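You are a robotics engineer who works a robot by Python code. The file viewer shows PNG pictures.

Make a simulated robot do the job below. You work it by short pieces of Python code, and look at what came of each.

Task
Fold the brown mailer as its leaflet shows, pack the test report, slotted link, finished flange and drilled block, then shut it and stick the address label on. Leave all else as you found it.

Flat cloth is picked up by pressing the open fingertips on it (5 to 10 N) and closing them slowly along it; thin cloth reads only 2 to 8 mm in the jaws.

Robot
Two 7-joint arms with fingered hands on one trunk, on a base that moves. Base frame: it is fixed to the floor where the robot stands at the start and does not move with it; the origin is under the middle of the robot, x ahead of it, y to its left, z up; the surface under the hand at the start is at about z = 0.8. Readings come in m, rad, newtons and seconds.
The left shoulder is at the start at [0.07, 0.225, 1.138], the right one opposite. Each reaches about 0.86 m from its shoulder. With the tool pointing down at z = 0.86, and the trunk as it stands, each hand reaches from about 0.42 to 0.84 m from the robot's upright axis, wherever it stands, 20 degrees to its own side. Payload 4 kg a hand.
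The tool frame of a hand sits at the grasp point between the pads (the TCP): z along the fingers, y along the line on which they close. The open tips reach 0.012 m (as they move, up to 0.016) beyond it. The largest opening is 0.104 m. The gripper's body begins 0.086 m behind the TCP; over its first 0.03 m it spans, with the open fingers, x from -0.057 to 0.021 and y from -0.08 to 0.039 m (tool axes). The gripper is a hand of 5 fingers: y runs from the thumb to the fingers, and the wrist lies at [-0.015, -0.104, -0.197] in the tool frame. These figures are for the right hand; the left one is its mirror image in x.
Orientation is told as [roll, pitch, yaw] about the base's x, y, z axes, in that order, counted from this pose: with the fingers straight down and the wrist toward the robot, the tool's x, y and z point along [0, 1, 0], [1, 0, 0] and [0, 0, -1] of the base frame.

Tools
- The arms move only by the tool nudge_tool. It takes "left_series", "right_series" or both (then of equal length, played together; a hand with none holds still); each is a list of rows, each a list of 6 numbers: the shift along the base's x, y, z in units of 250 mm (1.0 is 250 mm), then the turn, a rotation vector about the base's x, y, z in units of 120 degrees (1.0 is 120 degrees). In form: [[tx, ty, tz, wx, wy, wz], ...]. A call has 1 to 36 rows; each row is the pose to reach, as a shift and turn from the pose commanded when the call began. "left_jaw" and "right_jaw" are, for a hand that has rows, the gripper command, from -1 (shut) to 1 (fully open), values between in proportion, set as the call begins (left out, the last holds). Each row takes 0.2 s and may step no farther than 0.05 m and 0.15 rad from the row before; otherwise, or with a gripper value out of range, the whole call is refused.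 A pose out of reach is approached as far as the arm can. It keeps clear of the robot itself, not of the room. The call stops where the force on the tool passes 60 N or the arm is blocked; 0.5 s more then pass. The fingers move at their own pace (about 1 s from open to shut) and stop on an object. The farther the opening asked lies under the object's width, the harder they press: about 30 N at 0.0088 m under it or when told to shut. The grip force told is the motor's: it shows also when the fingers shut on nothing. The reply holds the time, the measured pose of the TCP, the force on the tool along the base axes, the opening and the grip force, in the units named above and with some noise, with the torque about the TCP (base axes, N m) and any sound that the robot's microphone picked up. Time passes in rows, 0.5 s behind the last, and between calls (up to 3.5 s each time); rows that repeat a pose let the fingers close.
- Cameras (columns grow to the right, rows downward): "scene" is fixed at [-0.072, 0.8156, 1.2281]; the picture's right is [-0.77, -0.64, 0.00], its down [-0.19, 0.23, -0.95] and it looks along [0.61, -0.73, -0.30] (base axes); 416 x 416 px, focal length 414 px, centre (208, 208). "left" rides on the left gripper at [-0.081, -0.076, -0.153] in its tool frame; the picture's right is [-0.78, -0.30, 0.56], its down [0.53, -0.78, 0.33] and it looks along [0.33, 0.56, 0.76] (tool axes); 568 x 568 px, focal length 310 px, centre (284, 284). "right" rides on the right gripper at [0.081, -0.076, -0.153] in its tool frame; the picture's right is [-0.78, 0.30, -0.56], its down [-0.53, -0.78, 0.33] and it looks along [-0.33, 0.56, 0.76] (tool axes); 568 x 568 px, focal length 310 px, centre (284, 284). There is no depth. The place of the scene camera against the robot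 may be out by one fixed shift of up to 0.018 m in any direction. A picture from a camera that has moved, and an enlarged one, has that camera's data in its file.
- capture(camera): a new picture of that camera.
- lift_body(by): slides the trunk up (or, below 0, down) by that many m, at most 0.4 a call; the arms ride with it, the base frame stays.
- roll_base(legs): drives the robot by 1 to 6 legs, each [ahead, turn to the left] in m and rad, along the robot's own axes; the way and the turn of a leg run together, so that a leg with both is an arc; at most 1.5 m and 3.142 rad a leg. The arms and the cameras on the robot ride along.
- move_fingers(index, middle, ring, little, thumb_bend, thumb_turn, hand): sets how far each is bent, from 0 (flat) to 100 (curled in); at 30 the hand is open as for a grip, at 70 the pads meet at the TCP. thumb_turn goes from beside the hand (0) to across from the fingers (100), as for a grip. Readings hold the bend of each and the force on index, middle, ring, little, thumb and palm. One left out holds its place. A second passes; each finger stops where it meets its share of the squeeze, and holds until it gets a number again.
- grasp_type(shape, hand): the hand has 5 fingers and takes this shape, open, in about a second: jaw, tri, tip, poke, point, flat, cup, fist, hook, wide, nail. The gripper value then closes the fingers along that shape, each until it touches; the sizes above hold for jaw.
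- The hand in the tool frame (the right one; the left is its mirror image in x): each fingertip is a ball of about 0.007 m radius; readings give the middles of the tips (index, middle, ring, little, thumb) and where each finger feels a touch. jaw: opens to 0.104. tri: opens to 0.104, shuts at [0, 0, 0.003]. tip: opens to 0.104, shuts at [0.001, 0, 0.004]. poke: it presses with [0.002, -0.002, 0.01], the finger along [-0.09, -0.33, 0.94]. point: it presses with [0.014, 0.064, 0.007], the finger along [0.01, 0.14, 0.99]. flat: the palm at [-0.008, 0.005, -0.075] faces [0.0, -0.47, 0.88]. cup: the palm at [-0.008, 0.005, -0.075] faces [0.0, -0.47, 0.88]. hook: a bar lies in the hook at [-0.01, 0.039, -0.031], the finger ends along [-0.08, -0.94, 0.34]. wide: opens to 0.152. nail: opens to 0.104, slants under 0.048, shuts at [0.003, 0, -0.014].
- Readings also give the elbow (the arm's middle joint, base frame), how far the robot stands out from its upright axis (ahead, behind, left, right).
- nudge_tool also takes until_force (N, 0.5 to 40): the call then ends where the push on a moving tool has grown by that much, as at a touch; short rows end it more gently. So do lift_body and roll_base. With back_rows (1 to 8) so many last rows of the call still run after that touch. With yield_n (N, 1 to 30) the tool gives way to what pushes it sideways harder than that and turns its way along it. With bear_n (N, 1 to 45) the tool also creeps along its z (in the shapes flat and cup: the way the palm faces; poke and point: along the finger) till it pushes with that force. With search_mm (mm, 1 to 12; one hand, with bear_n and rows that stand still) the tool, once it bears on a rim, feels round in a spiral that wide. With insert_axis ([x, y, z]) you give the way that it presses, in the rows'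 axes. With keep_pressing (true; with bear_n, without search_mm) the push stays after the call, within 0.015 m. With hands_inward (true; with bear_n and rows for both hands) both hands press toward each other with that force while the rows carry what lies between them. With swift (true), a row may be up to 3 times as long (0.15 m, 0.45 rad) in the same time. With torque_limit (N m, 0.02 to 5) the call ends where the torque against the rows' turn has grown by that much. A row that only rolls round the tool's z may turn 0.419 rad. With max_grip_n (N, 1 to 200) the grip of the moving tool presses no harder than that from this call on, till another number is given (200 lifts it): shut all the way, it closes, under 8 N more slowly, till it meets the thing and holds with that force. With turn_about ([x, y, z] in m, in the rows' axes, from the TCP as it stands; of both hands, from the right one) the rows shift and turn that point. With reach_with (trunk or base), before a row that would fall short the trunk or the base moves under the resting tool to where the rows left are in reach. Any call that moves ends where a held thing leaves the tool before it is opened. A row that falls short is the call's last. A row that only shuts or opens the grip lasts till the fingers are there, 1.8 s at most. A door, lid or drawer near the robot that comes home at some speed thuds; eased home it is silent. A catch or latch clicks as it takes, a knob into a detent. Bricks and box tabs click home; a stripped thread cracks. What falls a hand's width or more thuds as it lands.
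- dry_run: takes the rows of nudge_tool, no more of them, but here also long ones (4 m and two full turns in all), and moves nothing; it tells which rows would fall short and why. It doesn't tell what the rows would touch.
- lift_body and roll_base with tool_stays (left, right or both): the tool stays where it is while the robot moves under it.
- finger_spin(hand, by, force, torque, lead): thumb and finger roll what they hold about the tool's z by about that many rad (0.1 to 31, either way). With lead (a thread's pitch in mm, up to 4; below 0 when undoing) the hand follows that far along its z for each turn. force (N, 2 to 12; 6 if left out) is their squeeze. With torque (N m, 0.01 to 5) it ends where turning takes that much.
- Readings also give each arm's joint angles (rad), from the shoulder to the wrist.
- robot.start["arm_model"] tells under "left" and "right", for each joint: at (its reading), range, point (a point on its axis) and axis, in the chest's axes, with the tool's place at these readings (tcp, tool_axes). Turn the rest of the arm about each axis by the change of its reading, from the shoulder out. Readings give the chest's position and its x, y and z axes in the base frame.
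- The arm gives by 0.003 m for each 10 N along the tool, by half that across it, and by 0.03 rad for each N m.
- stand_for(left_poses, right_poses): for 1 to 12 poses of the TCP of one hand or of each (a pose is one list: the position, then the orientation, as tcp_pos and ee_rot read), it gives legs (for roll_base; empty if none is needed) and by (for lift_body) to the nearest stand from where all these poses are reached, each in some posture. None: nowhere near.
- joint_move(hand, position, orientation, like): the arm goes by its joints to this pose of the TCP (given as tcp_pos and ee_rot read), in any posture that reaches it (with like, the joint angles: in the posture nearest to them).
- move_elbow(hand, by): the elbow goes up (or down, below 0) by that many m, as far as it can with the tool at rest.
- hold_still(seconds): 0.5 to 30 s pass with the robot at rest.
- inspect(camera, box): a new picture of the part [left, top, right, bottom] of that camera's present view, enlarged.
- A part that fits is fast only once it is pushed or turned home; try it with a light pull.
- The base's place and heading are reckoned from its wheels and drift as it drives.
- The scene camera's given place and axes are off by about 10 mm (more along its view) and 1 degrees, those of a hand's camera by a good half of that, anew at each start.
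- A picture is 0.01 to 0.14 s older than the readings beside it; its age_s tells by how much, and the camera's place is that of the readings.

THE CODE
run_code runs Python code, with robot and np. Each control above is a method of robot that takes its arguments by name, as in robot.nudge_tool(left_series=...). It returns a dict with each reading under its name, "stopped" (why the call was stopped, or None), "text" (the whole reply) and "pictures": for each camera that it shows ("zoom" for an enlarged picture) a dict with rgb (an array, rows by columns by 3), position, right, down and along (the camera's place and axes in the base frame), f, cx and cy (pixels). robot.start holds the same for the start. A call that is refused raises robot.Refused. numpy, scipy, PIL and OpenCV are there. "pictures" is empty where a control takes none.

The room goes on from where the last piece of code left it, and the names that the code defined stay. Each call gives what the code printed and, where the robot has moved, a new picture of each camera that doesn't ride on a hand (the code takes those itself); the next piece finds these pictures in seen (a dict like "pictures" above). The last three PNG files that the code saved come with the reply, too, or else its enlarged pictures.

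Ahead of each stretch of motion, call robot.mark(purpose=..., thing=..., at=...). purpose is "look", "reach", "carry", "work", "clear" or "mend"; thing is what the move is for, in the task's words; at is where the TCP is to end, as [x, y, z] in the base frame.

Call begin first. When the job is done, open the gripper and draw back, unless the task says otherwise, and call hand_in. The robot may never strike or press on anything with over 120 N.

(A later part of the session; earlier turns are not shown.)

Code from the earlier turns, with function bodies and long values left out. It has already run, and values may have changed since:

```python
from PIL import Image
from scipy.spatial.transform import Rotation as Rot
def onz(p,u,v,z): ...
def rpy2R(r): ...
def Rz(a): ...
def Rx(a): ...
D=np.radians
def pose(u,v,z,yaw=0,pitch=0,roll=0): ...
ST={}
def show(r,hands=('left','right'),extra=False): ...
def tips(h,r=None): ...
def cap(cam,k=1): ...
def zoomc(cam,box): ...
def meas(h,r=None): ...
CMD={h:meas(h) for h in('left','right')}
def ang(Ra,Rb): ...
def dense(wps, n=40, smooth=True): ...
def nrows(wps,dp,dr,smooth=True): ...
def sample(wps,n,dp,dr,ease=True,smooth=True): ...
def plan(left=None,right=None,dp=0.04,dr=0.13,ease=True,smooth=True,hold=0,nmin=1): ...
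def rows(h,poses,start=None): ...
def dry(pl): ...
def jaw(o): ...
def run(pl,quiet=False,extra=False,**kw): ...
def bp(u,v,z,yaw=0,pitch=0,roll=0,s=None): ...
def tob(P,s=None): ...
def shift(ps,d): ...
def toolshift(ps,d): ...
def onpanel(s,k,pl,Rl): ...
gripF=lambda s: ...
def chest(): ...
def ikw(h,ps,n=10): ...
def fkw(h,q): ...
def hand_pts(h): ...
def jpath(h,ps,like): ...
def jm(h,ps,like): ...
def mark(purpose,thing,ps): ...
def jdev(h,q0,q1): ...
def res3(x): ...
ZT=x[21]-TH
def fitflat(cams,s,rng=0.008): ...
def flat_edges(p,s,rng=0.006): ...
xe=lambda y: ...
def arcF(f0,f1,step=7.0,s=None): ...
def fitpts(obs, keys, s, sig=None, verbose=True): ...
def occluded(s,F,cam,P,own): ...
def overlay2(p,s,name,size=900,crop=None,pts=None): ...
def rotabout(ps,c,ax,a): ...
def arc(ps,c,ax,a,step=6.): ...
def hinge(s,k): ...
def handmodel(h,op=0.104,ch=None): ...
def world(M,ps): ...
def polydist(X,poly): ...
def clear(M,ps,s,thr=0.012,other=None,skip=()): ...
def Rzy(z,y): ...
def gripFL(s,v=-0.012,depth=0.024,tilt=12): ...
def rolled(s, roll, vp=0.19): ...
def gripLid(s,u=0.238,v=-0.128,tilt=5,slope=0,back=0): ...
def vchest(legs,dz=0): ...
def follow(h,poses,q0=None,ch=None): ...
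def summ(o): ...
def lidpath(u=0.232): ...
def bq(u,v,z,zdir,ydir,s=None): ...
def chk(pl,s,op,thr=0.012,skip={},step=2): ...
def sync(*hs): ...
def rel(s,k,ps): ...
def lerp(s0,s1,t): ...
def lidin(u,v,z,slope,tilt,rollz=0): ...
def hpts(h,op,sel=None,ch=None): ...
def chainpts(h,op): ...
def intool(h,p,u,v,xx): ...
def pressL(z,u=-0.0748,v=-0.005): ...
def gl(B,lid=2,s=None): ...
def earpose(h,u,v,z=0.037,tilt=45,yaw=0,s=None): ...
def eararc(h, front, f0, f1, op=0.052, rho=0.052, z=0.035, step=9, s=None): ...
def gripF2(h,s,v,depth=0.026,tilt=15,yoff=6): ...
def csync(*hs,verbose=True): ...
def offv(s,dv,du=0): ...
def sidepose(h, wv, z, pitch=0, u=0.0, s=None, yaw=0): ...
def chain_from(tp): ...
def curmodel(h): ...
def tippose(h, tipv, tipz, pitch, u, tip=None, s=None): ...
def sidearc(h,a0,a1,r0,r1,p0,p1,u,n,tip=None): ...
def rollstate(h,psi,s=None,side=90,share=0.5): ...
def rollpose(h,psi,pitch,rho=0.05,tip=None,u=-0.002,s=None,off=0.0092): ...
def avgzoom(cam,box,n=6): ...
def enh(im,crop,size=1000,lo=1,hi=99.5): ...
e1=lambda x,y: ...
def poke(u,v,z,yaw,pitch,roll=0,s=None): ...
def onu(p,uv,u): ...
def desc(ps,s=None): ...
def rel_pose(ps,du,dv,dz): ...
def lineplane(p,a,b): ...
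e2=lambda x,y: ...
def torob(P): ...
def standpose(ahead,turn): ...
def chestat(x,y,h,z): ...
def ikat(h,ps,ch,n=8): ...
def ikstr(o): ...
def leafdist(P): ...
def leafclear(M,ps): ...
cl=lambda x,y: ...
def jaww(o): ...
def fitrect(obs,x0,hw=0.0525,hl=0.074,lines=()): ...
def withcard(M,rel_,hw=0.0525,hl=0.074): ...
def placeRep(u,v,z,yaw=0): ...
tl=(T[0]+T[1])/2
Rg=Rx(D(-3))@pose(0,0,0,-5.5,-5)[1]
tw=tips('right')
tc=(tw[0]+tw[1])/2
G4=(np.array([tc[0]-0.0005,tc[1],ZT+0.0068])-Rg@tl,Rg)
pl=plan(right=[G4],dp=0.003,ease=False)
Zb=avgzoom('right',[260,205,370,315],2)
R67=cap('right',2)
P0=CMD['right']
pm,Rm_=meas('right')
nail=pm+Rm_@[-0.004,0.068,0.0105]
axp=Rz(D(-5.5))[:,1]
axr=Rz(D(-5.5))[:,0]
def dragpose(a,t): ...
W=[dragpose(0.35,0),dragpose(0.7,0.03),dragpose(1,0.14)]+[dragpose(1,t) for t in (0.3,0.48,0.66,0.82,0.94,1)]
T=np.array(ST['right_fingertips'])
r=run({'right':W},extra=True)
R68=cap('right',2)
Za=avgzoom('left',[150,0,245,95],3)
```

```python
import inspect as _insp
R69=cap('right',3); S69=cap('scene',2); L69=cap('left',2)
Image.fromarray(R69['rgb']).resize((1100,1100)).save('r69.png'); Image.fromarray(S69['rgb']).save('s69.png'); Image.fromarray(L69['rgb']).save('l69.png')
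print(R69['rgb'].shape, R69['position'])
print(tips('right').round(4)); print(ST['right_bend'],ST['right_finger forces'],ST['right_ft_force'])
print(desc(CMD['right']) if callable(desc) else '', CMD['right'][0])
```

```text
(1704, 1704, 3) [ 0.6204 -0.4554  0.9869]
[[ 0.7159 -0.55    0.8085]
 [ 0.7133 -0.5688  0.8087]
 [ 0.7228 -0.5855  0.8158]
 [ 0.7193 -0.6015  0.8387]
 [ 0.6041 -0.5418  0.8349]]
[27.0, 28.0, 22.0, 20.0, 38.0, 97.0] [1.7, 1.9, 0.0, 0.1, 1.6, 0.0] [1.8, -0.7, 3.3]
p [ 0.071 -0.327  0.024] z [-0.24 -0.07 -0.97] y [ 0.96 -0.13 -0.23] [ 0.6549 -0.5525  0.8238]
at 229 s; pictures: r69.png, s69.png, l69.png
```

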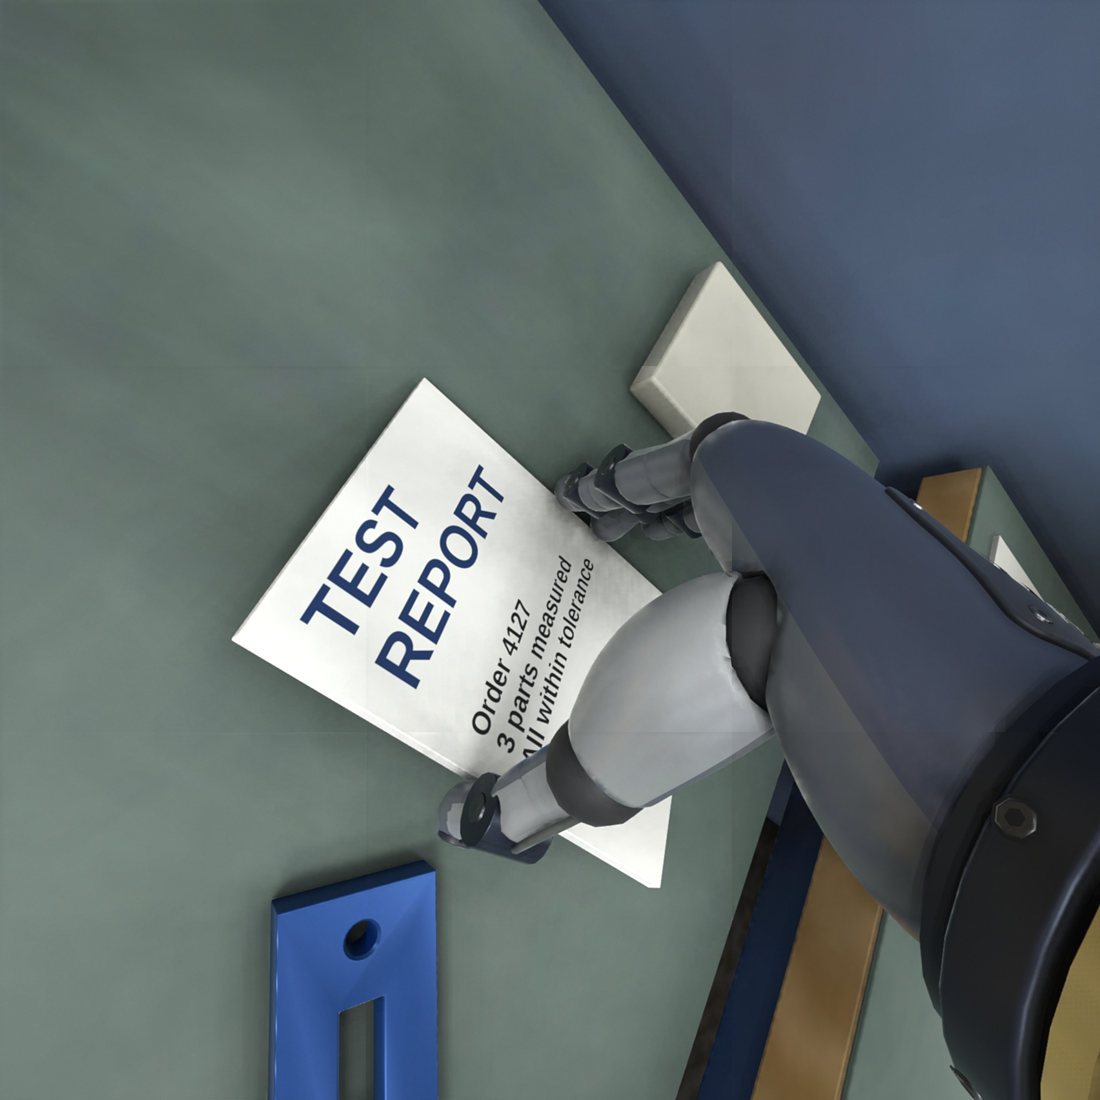

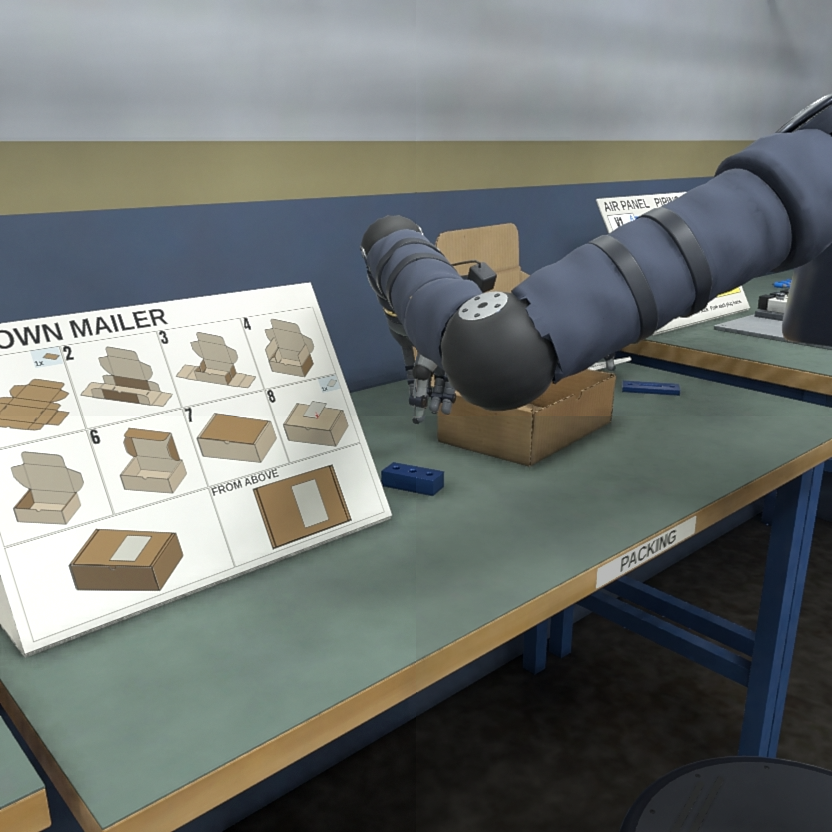

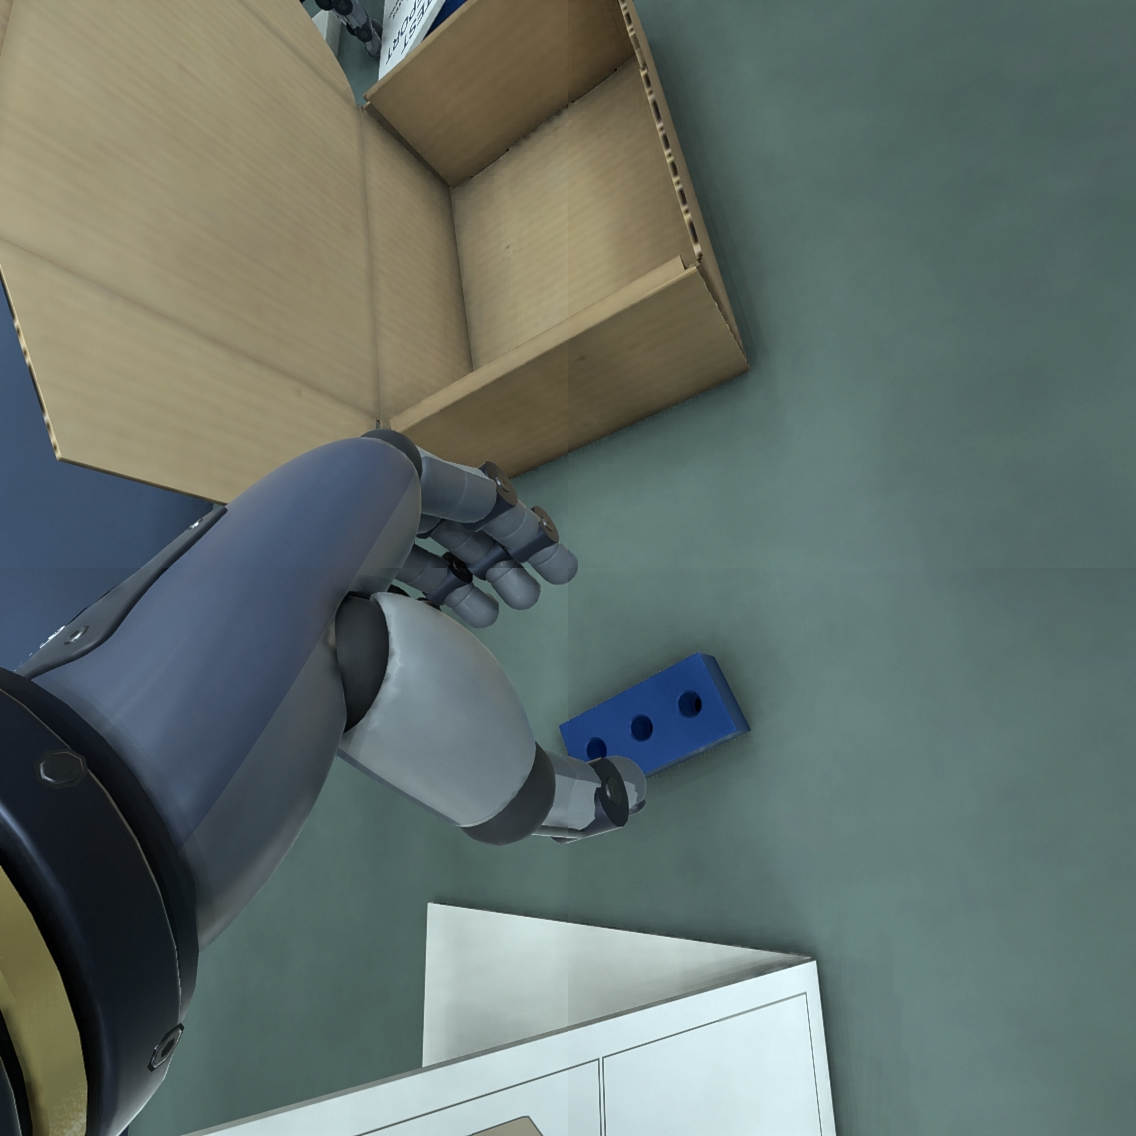

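```python
k=1704/1100
Rr,tr=fitrect([(R69,(1,1),np.array([425,378])*k),(R69,(-1,1),np.array([232,639])*k),(R69,(-1,-1),np.array([660,887])*k)],[0.66,-0.549,0.82,-0.08,0.25,0],lines=[(R69,(1,1),(1,-1),np.array([555,497])*k),(R69,(1,1),(1,-1),np.array([660,592])*k),(R69,(-1,-1),(1,-1),np.array([671,797])*k)])
print(Rr.round(3))
print((tips('right')-tr)@Rr)
enh(R69['rgb'],(600,1050,1100,1450),1000).save('a.png'); enh(R69['rgb'],(800,650,1100,950),900).save('b.png')
enh(L69['rgb'],(280,0,520,140),1000).save('c.png')
```

```text
centre [ 0.663  -0.5506  0.8209] ypr [-7.5 18.  -0.3] res [-3.5 -0.   2.4 -0.5 -2.   2.4 -0.8 -2.   0.4]
   (1, 1) [ 0.7221 -0.4838  0.8043]
   (-1, 1) [ 0.6231 -0.4706  0.8368]
   (-1, -1) [ 0.6039 -0.6174  0.8376]
   (1, -1) [ 0.7029 -0.6305  0.805 ]
[[ 0.943  0.13   0.308]
 [-0.125  0.992 -0.035]
 [-0.31  -0.005  0.951]]
[[ 0.0537  0.0075  0.0045]
 [ 0.0534 -0.0115  0.0045]
 [ 0.0622 -0.0269  0.0148]
 [ 0.0539 -0.0433  0.036 ]
 [-0.0609  0.001  -0.0051]]
at 229 s; pictures: a.png, b.png, c.png
```

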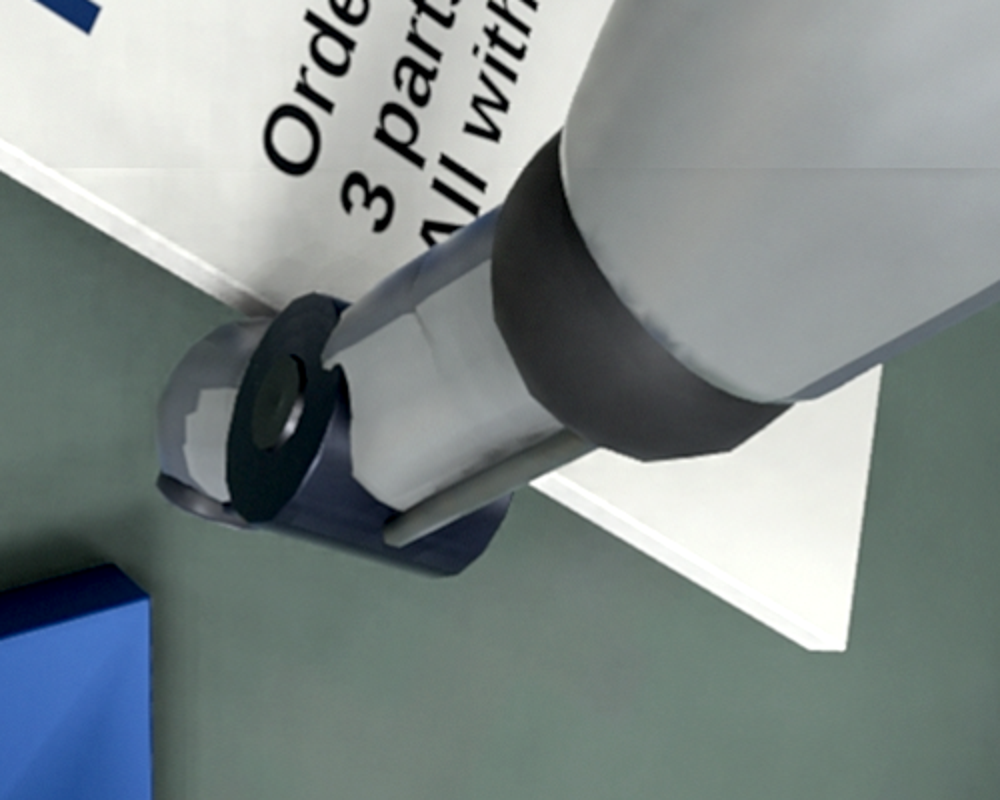

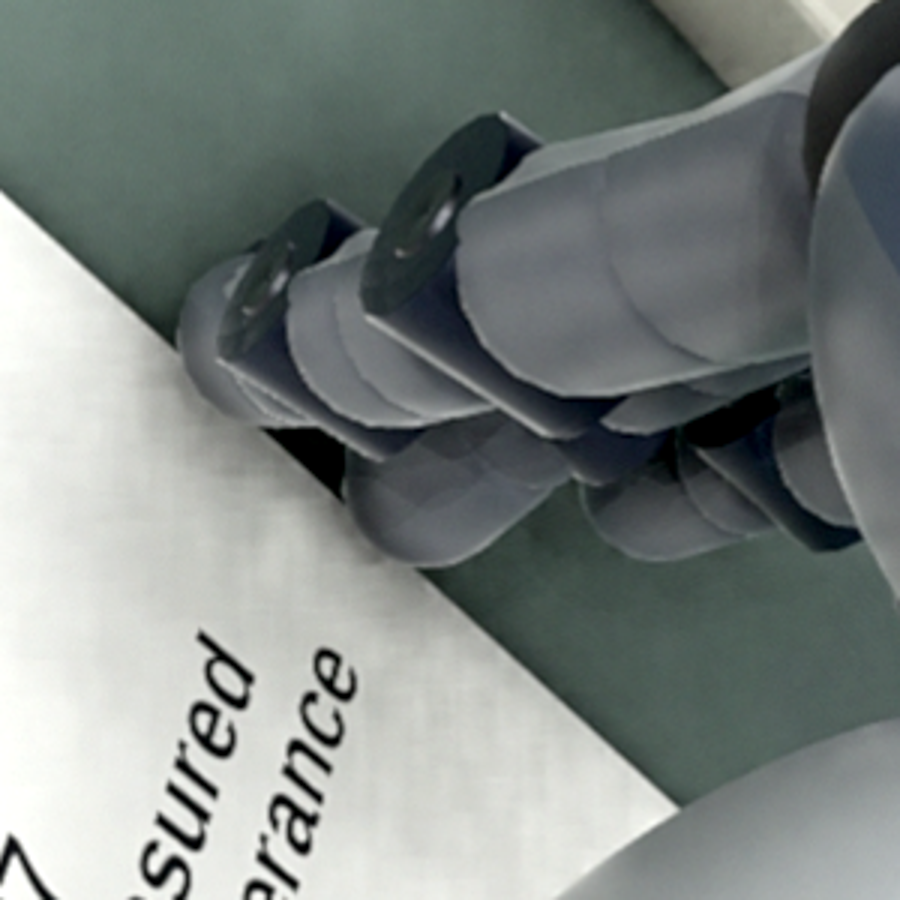

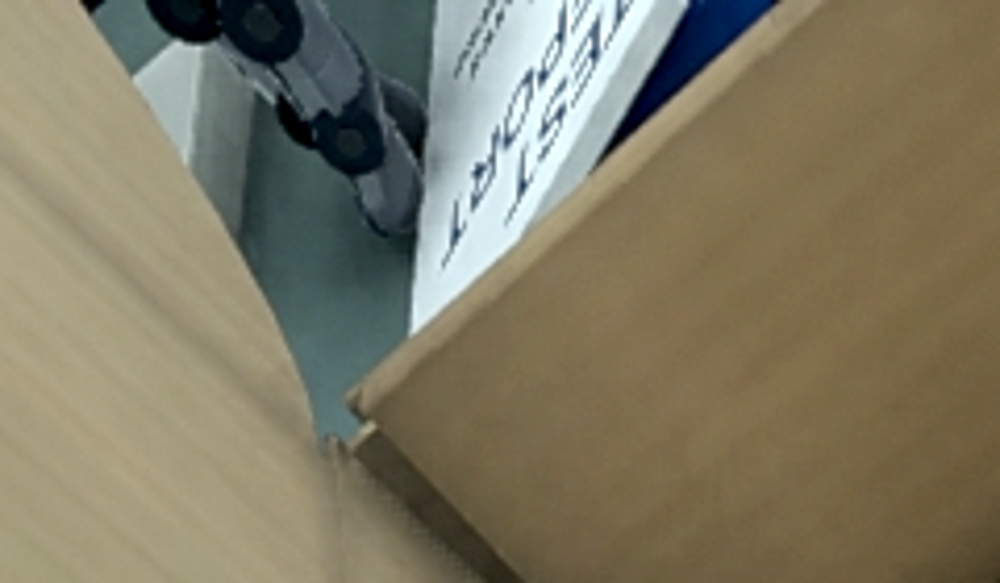

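```python
print(np.array(ST['right_fingertips']))
print([k for k in ST.keys()])
print(ST['text'])
r=robot.dry_run(right_series=[[0]*6]); print(r['text'])
```

```text
[[ 0.0078  0.0621  0.0019]
 [-0.0111  0.0614  0.0038]
 [-0.0276  0.0707 -0.0041]
 [-0.046   0.0638 -0.0242]
 [ 0.0041 -0.053   0.002 ]]
['stopped', 'text', 'time', 'left_tcp_pos', 'left_ee_rot', 'left_ft_force', 'left_ft_torque', 'left_opening', 'left_gripper_force', 'left_shape', 'left_bend', 'left_finger forces', 'left_fingertips', 'left_joint angles', 'left_elbow', 'right_tcp_pos', 'right_ee_rot', 'right_ft_force', 'right_ft_torque', 'right_opening', 'right_gripper_force', 'right_shape', 'right_bend', 'right_finger forces', 'right_fingertips', 'right_touch', 'right_joint angles', 'right_elbow', "right joints allow a turn about the tool's z of", 'trunk travel left (down, up)', 'robot x, y, heading', 'stands out', 'chest position', 'chest axes']
time: 228.8
left_tcp_pos: [0.5532, 0.0347, 0.9045]
left_ee_rot: [0.0, 0.145, -1.278]
left_ft_force: [0.1, -0.1, -1.1]
left_ft_torque: [0.0, 0.0, 0.01]
left_opening: 0.0612
left_gripper_force: 0.1
left_shape: wide
left_bend: [46.0, 47.0, 46.0, 47.0, 47.0, 100.0]
left_finger forces: [0.1, 0.0, 0.0, 0.0, 0.0, 0.1]
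left_fingertips: [[-0.0054, 0.0377, 0.0041], [0.012, 0.0367, 0.0043], [0.0285, 0.0375, -0.0003], [0.0419, 0.0391, -0.0132], [0.0001, -0.0378, 0.0017]]
left_joint angles: [0.871, 0.85, -0.888, 1.737, 1.459, -1.347, -0.67]
left_elbow: [0.2825, 0.2754, 1.0696]
right_tcp_pos: [0.6556, -0.5512, 0.8252]
right_ee_rot: [-0.101, 0.229, -0.106]
right_ft_force: [1.8, -0.7, 3.3]
right_ft_torque: [-0.05, -0.21, -0.02]
right_opening: 0.0997
right_gripper_force: 3.1
right_shape: fingers
right_bend: [27.0, 28.0, 22.0, 20.0, 38.0, 97.0]
right_finger forces: [1.7, 1.9, 0.0, 0.1, 1.6, 0.0]
right_fingertips: [[0.0078, 0.0621, 0.0019], [-0.0111, 0.0614, 0.0038], [-0.0276, 0.0707, -0.0041], [-0.046, 0.0638, -0.0242], [0.0041, -0.053, 0.002]]
right_touch: [[0.0088, 0.0583, 0.006], [-0.0104, 0.0609, 0.0088], -, -, [0.0017, -0.0457, 0.0018]]
right_joint angles: [0.826, 0.995, -1.019, 1.538, 0.857, -1.182, 0.681]
right_elbow: [0.326, -0.6803, 1.0844]
right joints allow a turn about the tool's z of: [2.094, -1.745]
trunk travel left (down, up): [-0.702, 0.238]
robot x, y, heading: [0.0736, -0.2061, 0.077]
stands out: [0.642, 0.27, 0.543, 0.567]
chest position: [0.0674, -0.2075, 1.2074]
chest axes: [[0.997, 0.0772, 0.0001], [-0.0772, 0.997, -0.0001], [-0.0001, 0.0001, 1.0]]
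every row is in reach
right fingertips at the last pose, as now bent (base frame): [[0.715, -0.551, 0.807], [0.713, -0.57, 0.806], [0.722, -0.587, 0.814], [0.719, -0.603, 0.836], [0.604, -0.544, 0.834]]
at 229 s; pictures: scene
```

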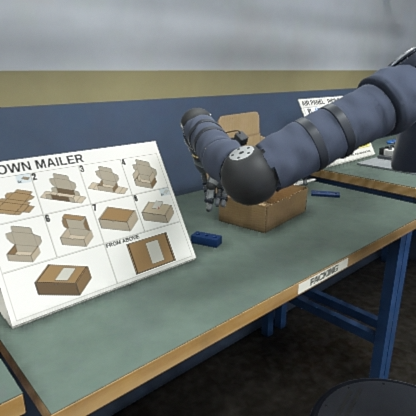

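```python
robot.mark(purpose='mend',thing='test report',at=[0.66,-0.55,0.815])
r=robot.move_fingers(index=23,middle=23,ring=14,little=14,thumb_bend=25,hand='right'); show(r,('right',),True)
R70=cap('right',3); L70=cap('left',3)
Image.fromarray(R70['rgb']).resize((1100,1100)).save('r70.png'); enh(L70['rgb'],(420,0,780,210),1000).save('c.png')
print(tips('right').round(4))
```

```text
t 230.1 stopped: None
  right p [ 0.6535 -0.5522  0.825 ] rpy [-5.7 13.1 -6. ] F [0.8, 0.2, 1.4] T [-0.02, -0.15, 0.03] op 0.1156 g 0.7 ff [0.1, 1.8, 0.0, 0.1, 0.1, 0.1]
    q [0.826, 0.995, -1.019, 1.539, 0.86, -1.183, 0.679] elbow [0.327, -0.6826, 1.0852] bend [25.0, 24.0, 14.0, 15.0, 23.0, 97.0] 
    tips [[0.0071, 0.0637, -0.0002], [-0.0123, 0.0695, 0.0032], [-0.0295, 0.0809, -0.0098], [-0.0481, 0.0662, -0.0264], [0.0001, -0.0661, -0.0006]]
   right_touch : [None, [-0.0076, 0.075, 0.0099], None, None, None]
[[ 0.7158 -0.5516  0.8101]
 [ 0.7191 -0.5717  0.8074]
 [ 0.7318 -0.5889  0.8191]
 [ 0.7199 -0.6046  0.8403]
 [ 0.5896 -0.5454  0.8405]]
at 230 s; pictures: scene, r70.png, c.png
```

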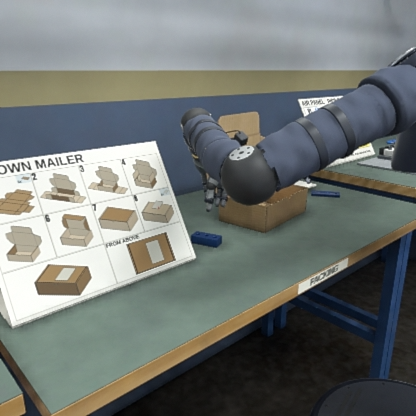

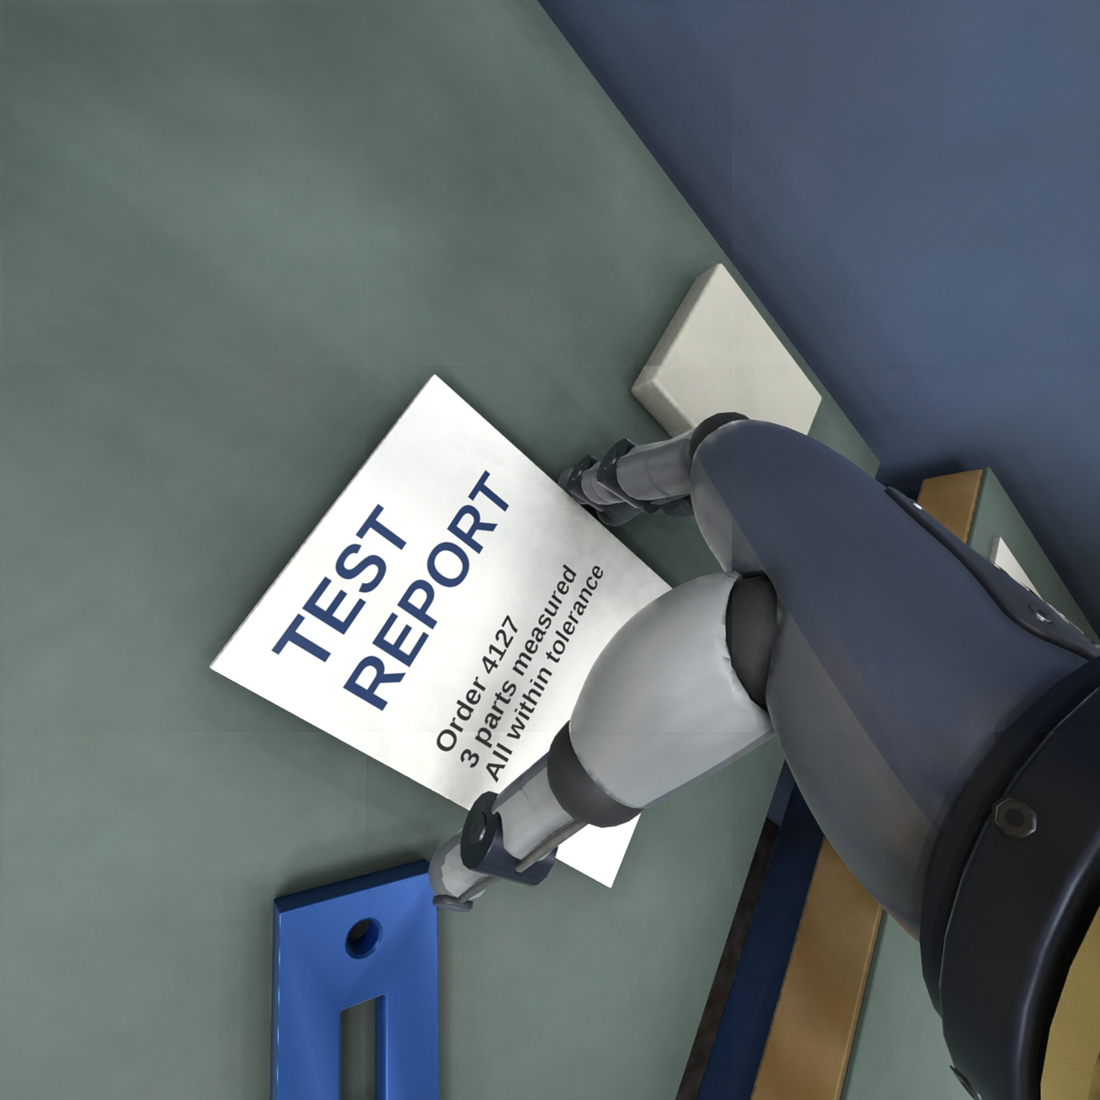

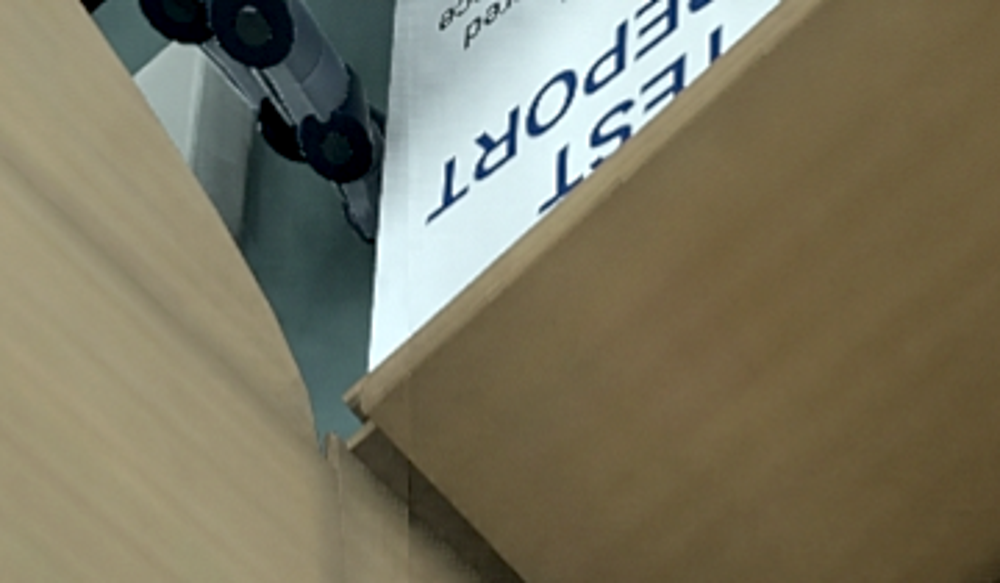

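```python
Rr,tr=fitrect([(R70,(1,1),np.array([435,375])*k),(R70,(-1,1),np.array([210,667])*k),(R70,(-1,-1),np.array([611,886])*k)],[0.66,-0.549,0.82,-0.08,0.0,0],lines=[(R70,(1,1),(1,-1),np.array([558,483])*k),(R70,(1,1),(1,-1),np.array([670,586])*k),(R70,(-1,-1),(1,-1),np.array([640,815])*k)])
print(((tips('right')-tr)@Rr).round(4))
for uv in ([435,375],[210,667],[611,886],[558,483],[670,586]):
    print([onz(R70,*(np.array(uv)*k),z).round(4) for z in (0.814,)])
# link corners seen in R70
for uv in ([274,911],[436,872]): print(onz(R70,*(np.array(uv)*k),0.809).round(4))
```

```text
centre [ 0.6585 -0.55    0.815 ] ypr [-6.9 -0.4 -0.3] res [-0.5 -1.4  1.3  0.1 -0.7  1.1  1.8 -1.4 -0.3]
   (1, 1) [ 0.7195 -0.4829  0.8149]
   (-1, 1) [ 0.6152 -0.4703  0.8142]
   (-1, -1) [ 0.5975 -0.6172  0.815 ]
   (1, -1) [ 0.7017 -0.6298  0.8157]
[[ 0.0571  0.0054 -0.0052]
 [ 0.0627 -0.0142 -0.0081]
 [ 0.0775 -0.0298  0.0034]
 [ 0.0677 -0.047   0.0246]
 [-0.0687 -0.0038  0.026 ]]
[array([ 0.7198, -0.4832,  0.814 ])]
[array([ 0.6152, -0.4701,  0.814 ])]
[array([ 0.5976, -0.6183,  0.814 ])]
[array([ 0.714, -0.538,  0.814])]
[array([ 0.7057, -0.6011,  0.814 ])]
[ 0.566  -0.5142  0.809 ]
[ 0.5853 -0.5545  0.809 ]
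at 230 s; pictures: none, as the robot has not moved
```

```python
Rg=rpy2R(np.radians([-3.5,-1.3,-6.9]))
T30=np.array([[0.006,0.059,0.003],[-0.011,0.059,0.004],[0,-0.06,0.002]])
mid=(T30[:2].mean(0)+T30[2])/2
pg=np.array([0.6588,-0.550,0.8114])-Rg@mid
print(pg,(T30@Rg.T+pg).round(4))
Tn=np.array(ST['right_fingertips'])
csync('right')
p0,R0=CMD['right']
m=(p0+(pg-p0)*0.5+[0.003,0,0.002], Rot.from_rotvec(Rot.from_matrix(Rg@R0.T).as_rotvec()*0.5).as_matrix()@R0)
pl=plan(right=[m,(pg,Rg)],dp=0.008,dr=0.07,hold=1)
for p_,R_ in pl['right']: print((((Tn@R_.T+p_)-tr)@Rr)[[0,1,4]].round(4).tolist())
```

```text
[ 0.6594 -0.5486  0.8141] [[ 0.7187 -0.55    0.8121]
 [ 0.7167 -0.5669  0.8121]
 [ 0.5999 -0.5416  0.8107]]
  cmd-meas right [ 2.3  0.1 -1.2] [ 0.3  0.4 -0.4]
[[0.0613, 0.0059, -0.0055], [0.0668, -0.0137, -0.0084], [-0.0652, -0.0023, 0.0231]]
[[0.0644, 0.0068, -0.0031], [0.07, -0.0127, -0.0059], [-0.0636, -0.0012, 0.0183]]
[[0.0655, 0.0076, -0.0012], [0.0712, -0.012, -0.0038], [-0.0635, -0.0002, 0.0129]]
[[0.0655, 0.0081, -0.0002], [0.0713, -0.0114, -0.0026], [-0.0641, 0.0007, 0.0066]]
[[0.065, 0.0085, -0.0], [0.0708, -0.0111, -0.0023], [-0.0648, 0.0013, 0.0013]]
[[0.0645, 0.0086, -0.0], [0.0703, -0.011, -0.0023], [-0.0653, 0.0016, -0.0013]]
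[[0.0645, 0.0086, -0.0], [0.0703, -0.011, -0.0023], [-0.0653, 0.0016, -0.0013]]
at 230 s; pictures: scene
```

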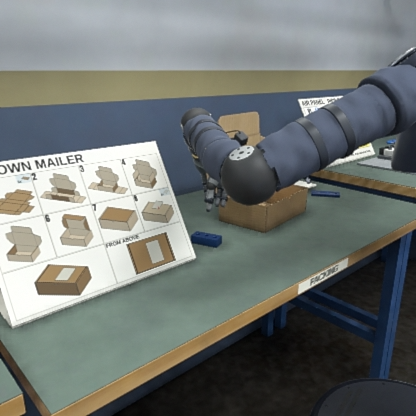

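```python
mark('mend','test report',pg)
r=run(pl,max_grip_n=7,extra=True)
print(((tips('right')-tr)@Rr).round(4)); print(tips('right').round(4))
R71=cap('right',2); L71=cap('left',3)
Image.fromarray(R71['rgb']).save('r71.png'); enh(L71['rgb'],(420,0,780,210),1000).save('c.png')
```

```text
err right [-0.2  0.5  1.6] 0.5
t 232.1 stopped: None
  right p [ 0.6592 -0.5481  0.8157] rpy [-4.  -1.3 -6.9] F [-0.7, 0.0, -0.4] T [0.02, 0.01, -0.01] op 0.1176 g 0.0 ff [0.0, 0.1, 0.1, 0.0, 0.0, 0.0]
    q [0.67, 1.066, -0.995, 1.688, 0.562, -0.97, 0.951] elbow [0.2922, -0.6944, 1.0772] bend [22.0, 23.0, 14.0, 23.0, 14.0, 98.0] 
    tips [[0.0066, 0.0691, -0.0022], [-0.0103, 0.0703, 0.0018], [-0.0295, 0.0809, -0.0098], [-0.0461, 0.0606, -0.0226], [-0.0004, -0.0635, 0.0001]]
   right joints allow a turn about the tool's z of : [2.967, -2.443]
  >> ["right joints allow a turn about the tool's z of: [2.967, -2.443]"]
[[ 0.0696  0.0087  0.0036]
 [ 0.0708 -0.0084  0.0007]
 [ 0.0812 -0.0269  0.0136]
 [ 0.0607 -0.0426  0.0271]
 [-0.063   0.0016 -0.0003]]
[[ 0.7286 -0.5497  0.819 ]
 [ 0.7277 -0.5669  0.8162]
 [ 0.7358 -0.5864  0.8293]
 [ 0.7134 -0.5995  0.8428]
 [ 0.5961 -0.5408  0.8142]]
at 232 s; pictures: scene, r71.png, c.png
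```

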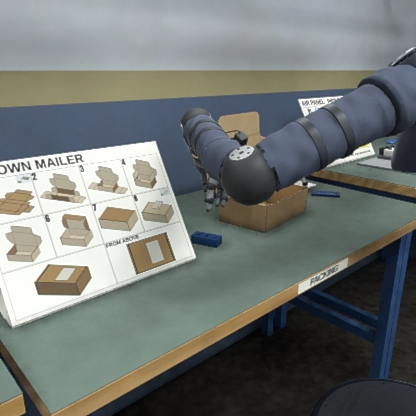

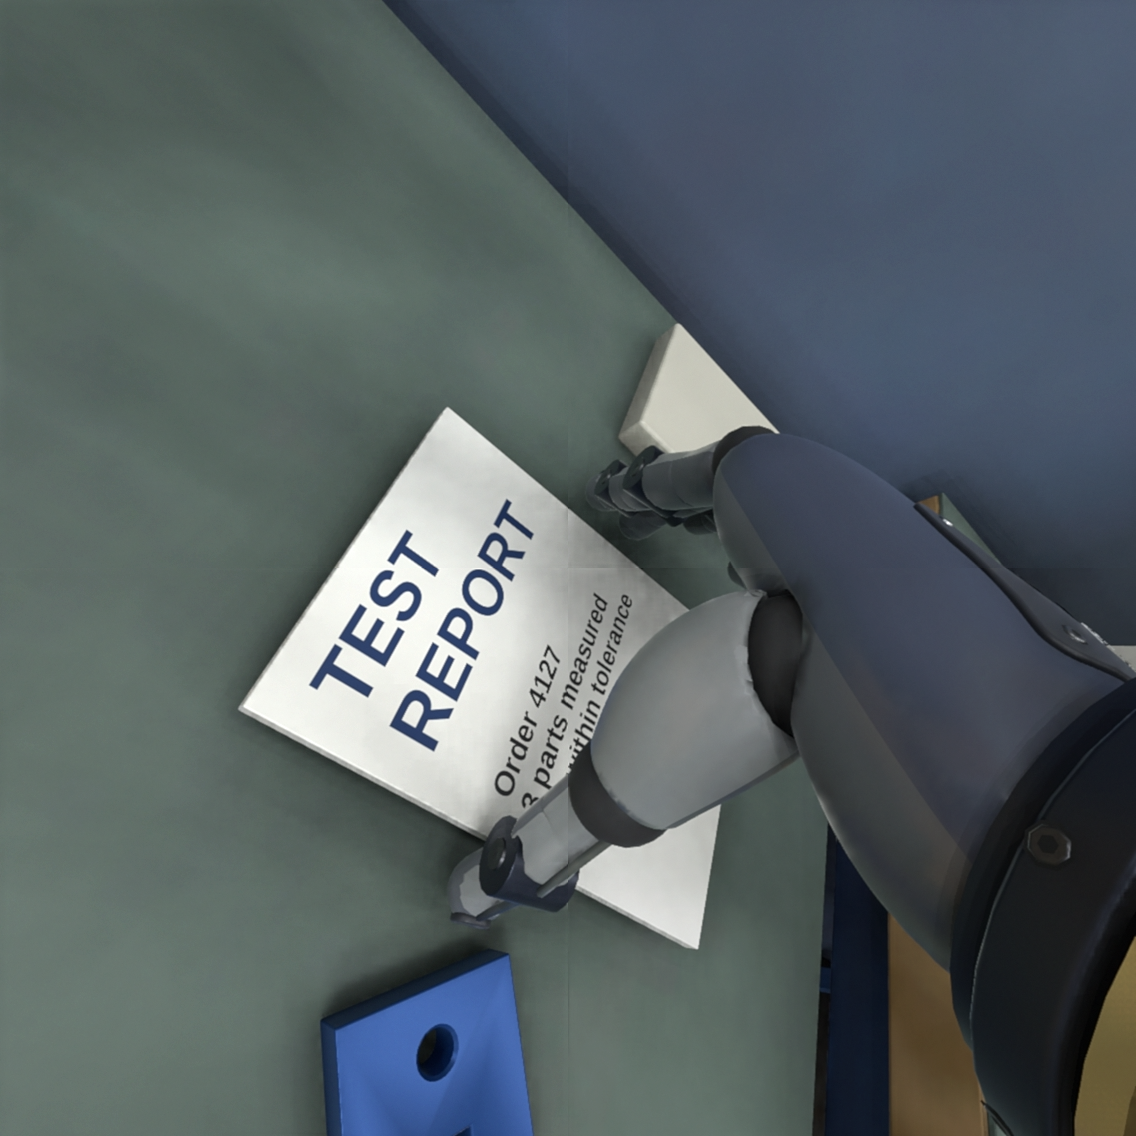

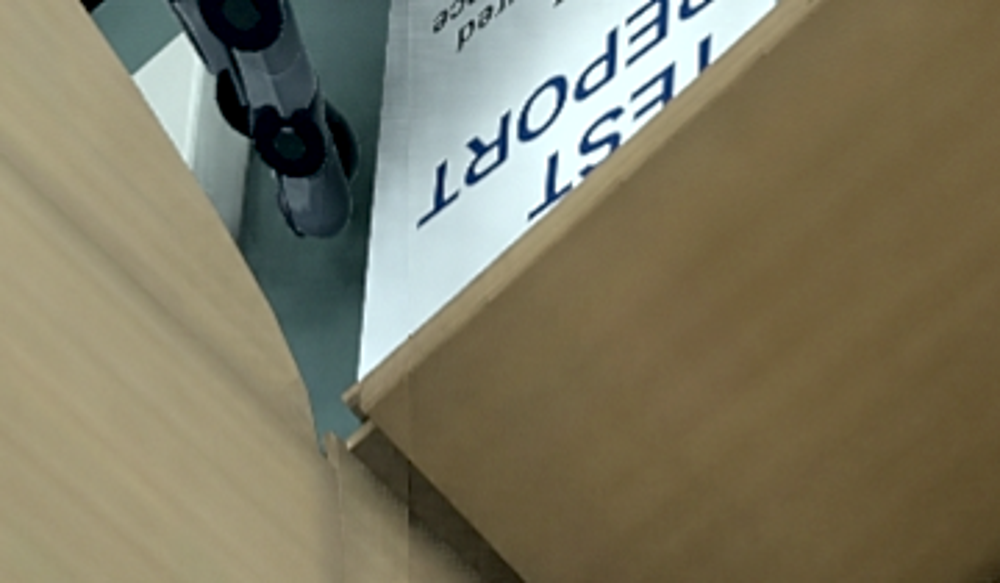

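```python
Rr,tr=fitrect([(R71,(1,1),np.array([447,407])),(R71,(-1,1),np.array([239,708])),(R71,(-1,-1),np.array([697,946]))],[0.66,-0.549,0.82,-0.08,0.0,0],lines=[(R71,(1,1),(1,-1),np.array([568,508])),(R71,(1,1),(1,-1),np.array([689,609])),(R71,(-1,-1),(1,-1),np.array([721,806]))])
r=robot.capture(camera='right'); print(r['text'][:1500])
r=robot.dry_run(right_series=[[0]*6]); print(r['text'])
```

```text
centre [ 0.6594 -0.5504  0.816 ] ypr [-7.5 -0.8 -0.7] res [-1.4 -0.   1.1 -0.2 -0.4  1.3 -0.2 -1.2 -0.6]
   (1, 1) [ 0.7211 -0.4839  0.8158]
   (-1, 1) [ 0.617  -0.4702  0.8144]
   (-1, -1) [ 0.5977 -0.617   0.8161]
   (1, -1) [ 0.7018 -0.6307  0.8175]
taken
every row is in reach
right fingertips at the last pose, as now bent (base frame): [[0.728, -0.55, 0.817], [0.728, -0.568, 0.814], [0.735, -0.588, 0.828], [0.713, -0.6, 0.84], [0.596, -0.541, 0.813]]
at 232 s; pictures: scene
```

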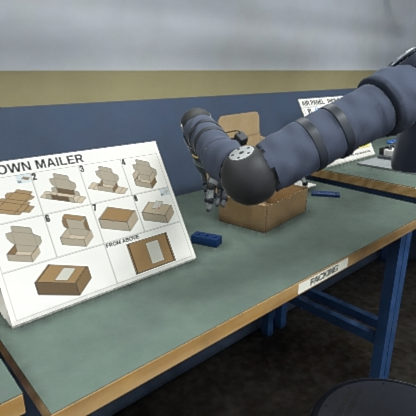

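```python
r=robot.move_fingers(index=36,middle=36,thumb_bend=44,hand='right'); show(r,('right',),True)
print(((tips('right')-tr)@Rr).round(4))
R72=cap('right',2); L72=cap('left',3)
Image.fromarray(R72['rgb']).save('r72.png'); enh(L72['rgb'],(420,0,780,210),1000).save('c.png')
```

```text
t 233.4 stopped: None
  right p [ 0.6593 -0.5481  0.8158] rpy [-4.  -1.3 -6.9] F [0.4, 0.0, 0.6] T [-0.01, 0.05, -0.02] op 0.1042 g 1.4 ff [1.9, 0.1, 0.0, 0.0, 1.8, 0.0]
    q [0.67, 1.066, -0.995, 1.688, 0.562, -0.97, 0.951] elbow [0.2922, -0.6944, 1.0772] bend [34.0, 32.0, 14.0, 25.0, 21.0, 96.0] 
    tips [[0.0066, 0.055, 0.0032], [-0.0111, 0.0553, 0.0049], [-0.0295, 0.0809, -0.0098], [-0.0461, 0.06, -0.0214], [0.0011, -0.0642, 0.0006]]
   right_touch : [[0.0063, 0.0494, -0.0009], None, None, None, [0.0005, -0.0557, -0.0038]]
[[ 0.0546  0.0093 -0.0032]
 [ 0.0551 -0.0085 -0.0039]
 [ 0.0807 -0.0258  0.012 ]
 [ 0.0598 -0.0419  0.0244]
 [-0.0646  0.0028 -0.0014]]
at 233 s; pictures: scene, r72.png, c.png
```

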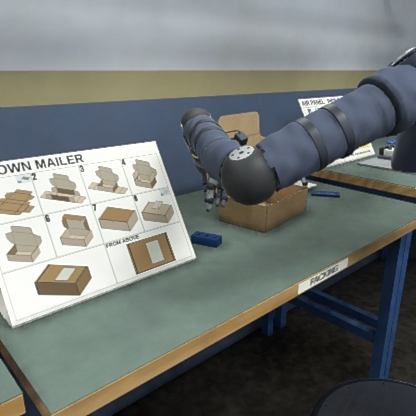

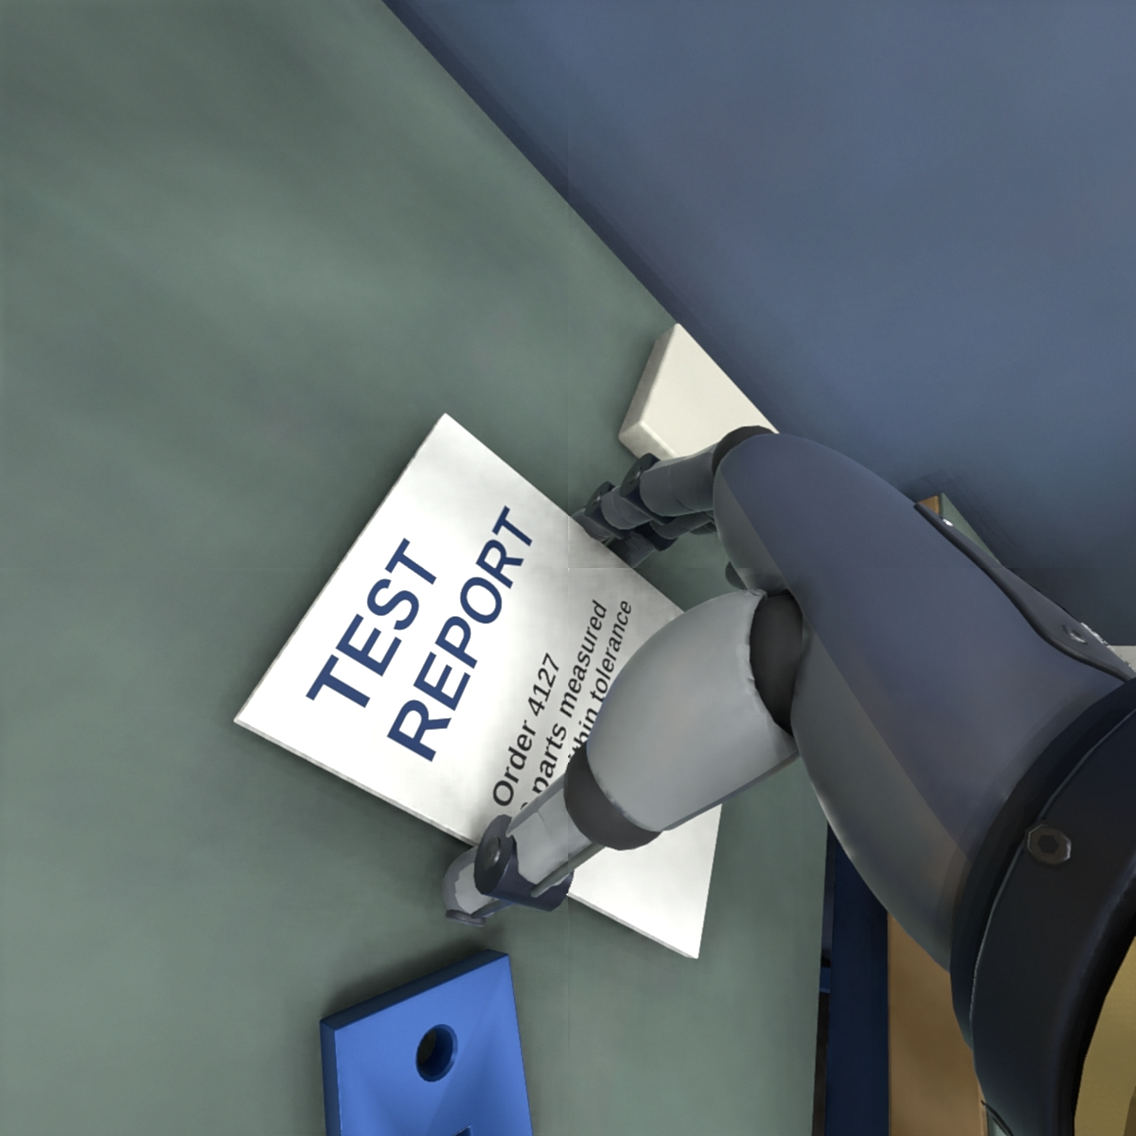

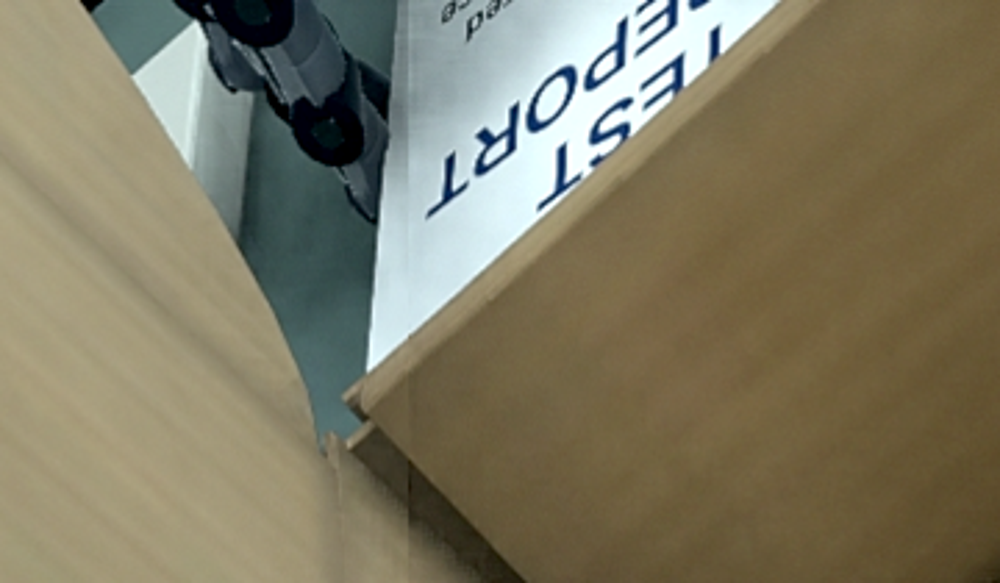

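```python
R73=cap('right',3)
enh(R73['rgb'],(800,680,1100,950),900).save('b.png'); enh(R73['rgb'],(600,1150,950,1450),900).save('a.png')
Rr2,tr2=fitrect([(R72,(1,1),np.array([445,413])),(R72,(-1,1),np.array([234,719])),(R72,(-1,-1),np.array([697,956]))],[0.66,-0.549,0.82,-0.08,0.0,0],lines=[(R72,(1,1),(1,-1),np.array([570,515])),(R72,(1,1),(1,-1),np.array([683,611])),(R72,(-1,-1),(1,-1),np.array([723,805]))])
print(((tips('right')-tr2)@Rr2).round(4))
p0,R0=meas('right'); print('card in tool',((tr2-p0)@R0).round(4))
```

```text
centre [ 0.6569 -0.5506  0.8162] ypr [-7.6 -0.7 -0.7] res [-1.1 -0.3  1.1 -0.2 -0.3  1.4  0.7 -2.  -0.9]
   (1, 1) [ 0.7187 -0.4841  0.816 ]
   (-1, 1) [ 0.6146 -0.4703  0.8146]
   (-1, -1) [ 0.5952 -0.617   0.8165]
   (1, -1) [ 0.6992 -0.6308  0.8178]
[[ 0.057   0.0098 -0.0035]
 [ 0.0575 -0.008  -0.0042]
 [ 0.0831 -0.0253  0.0118]
 [ 0.0623 -0.0414  0.0241]
 [-0.0622  0.0031 -0.0017]]
card in tool [-0.0028 -0.002  -0.0003]
at 233 s; pictures: b.png, a.png
```

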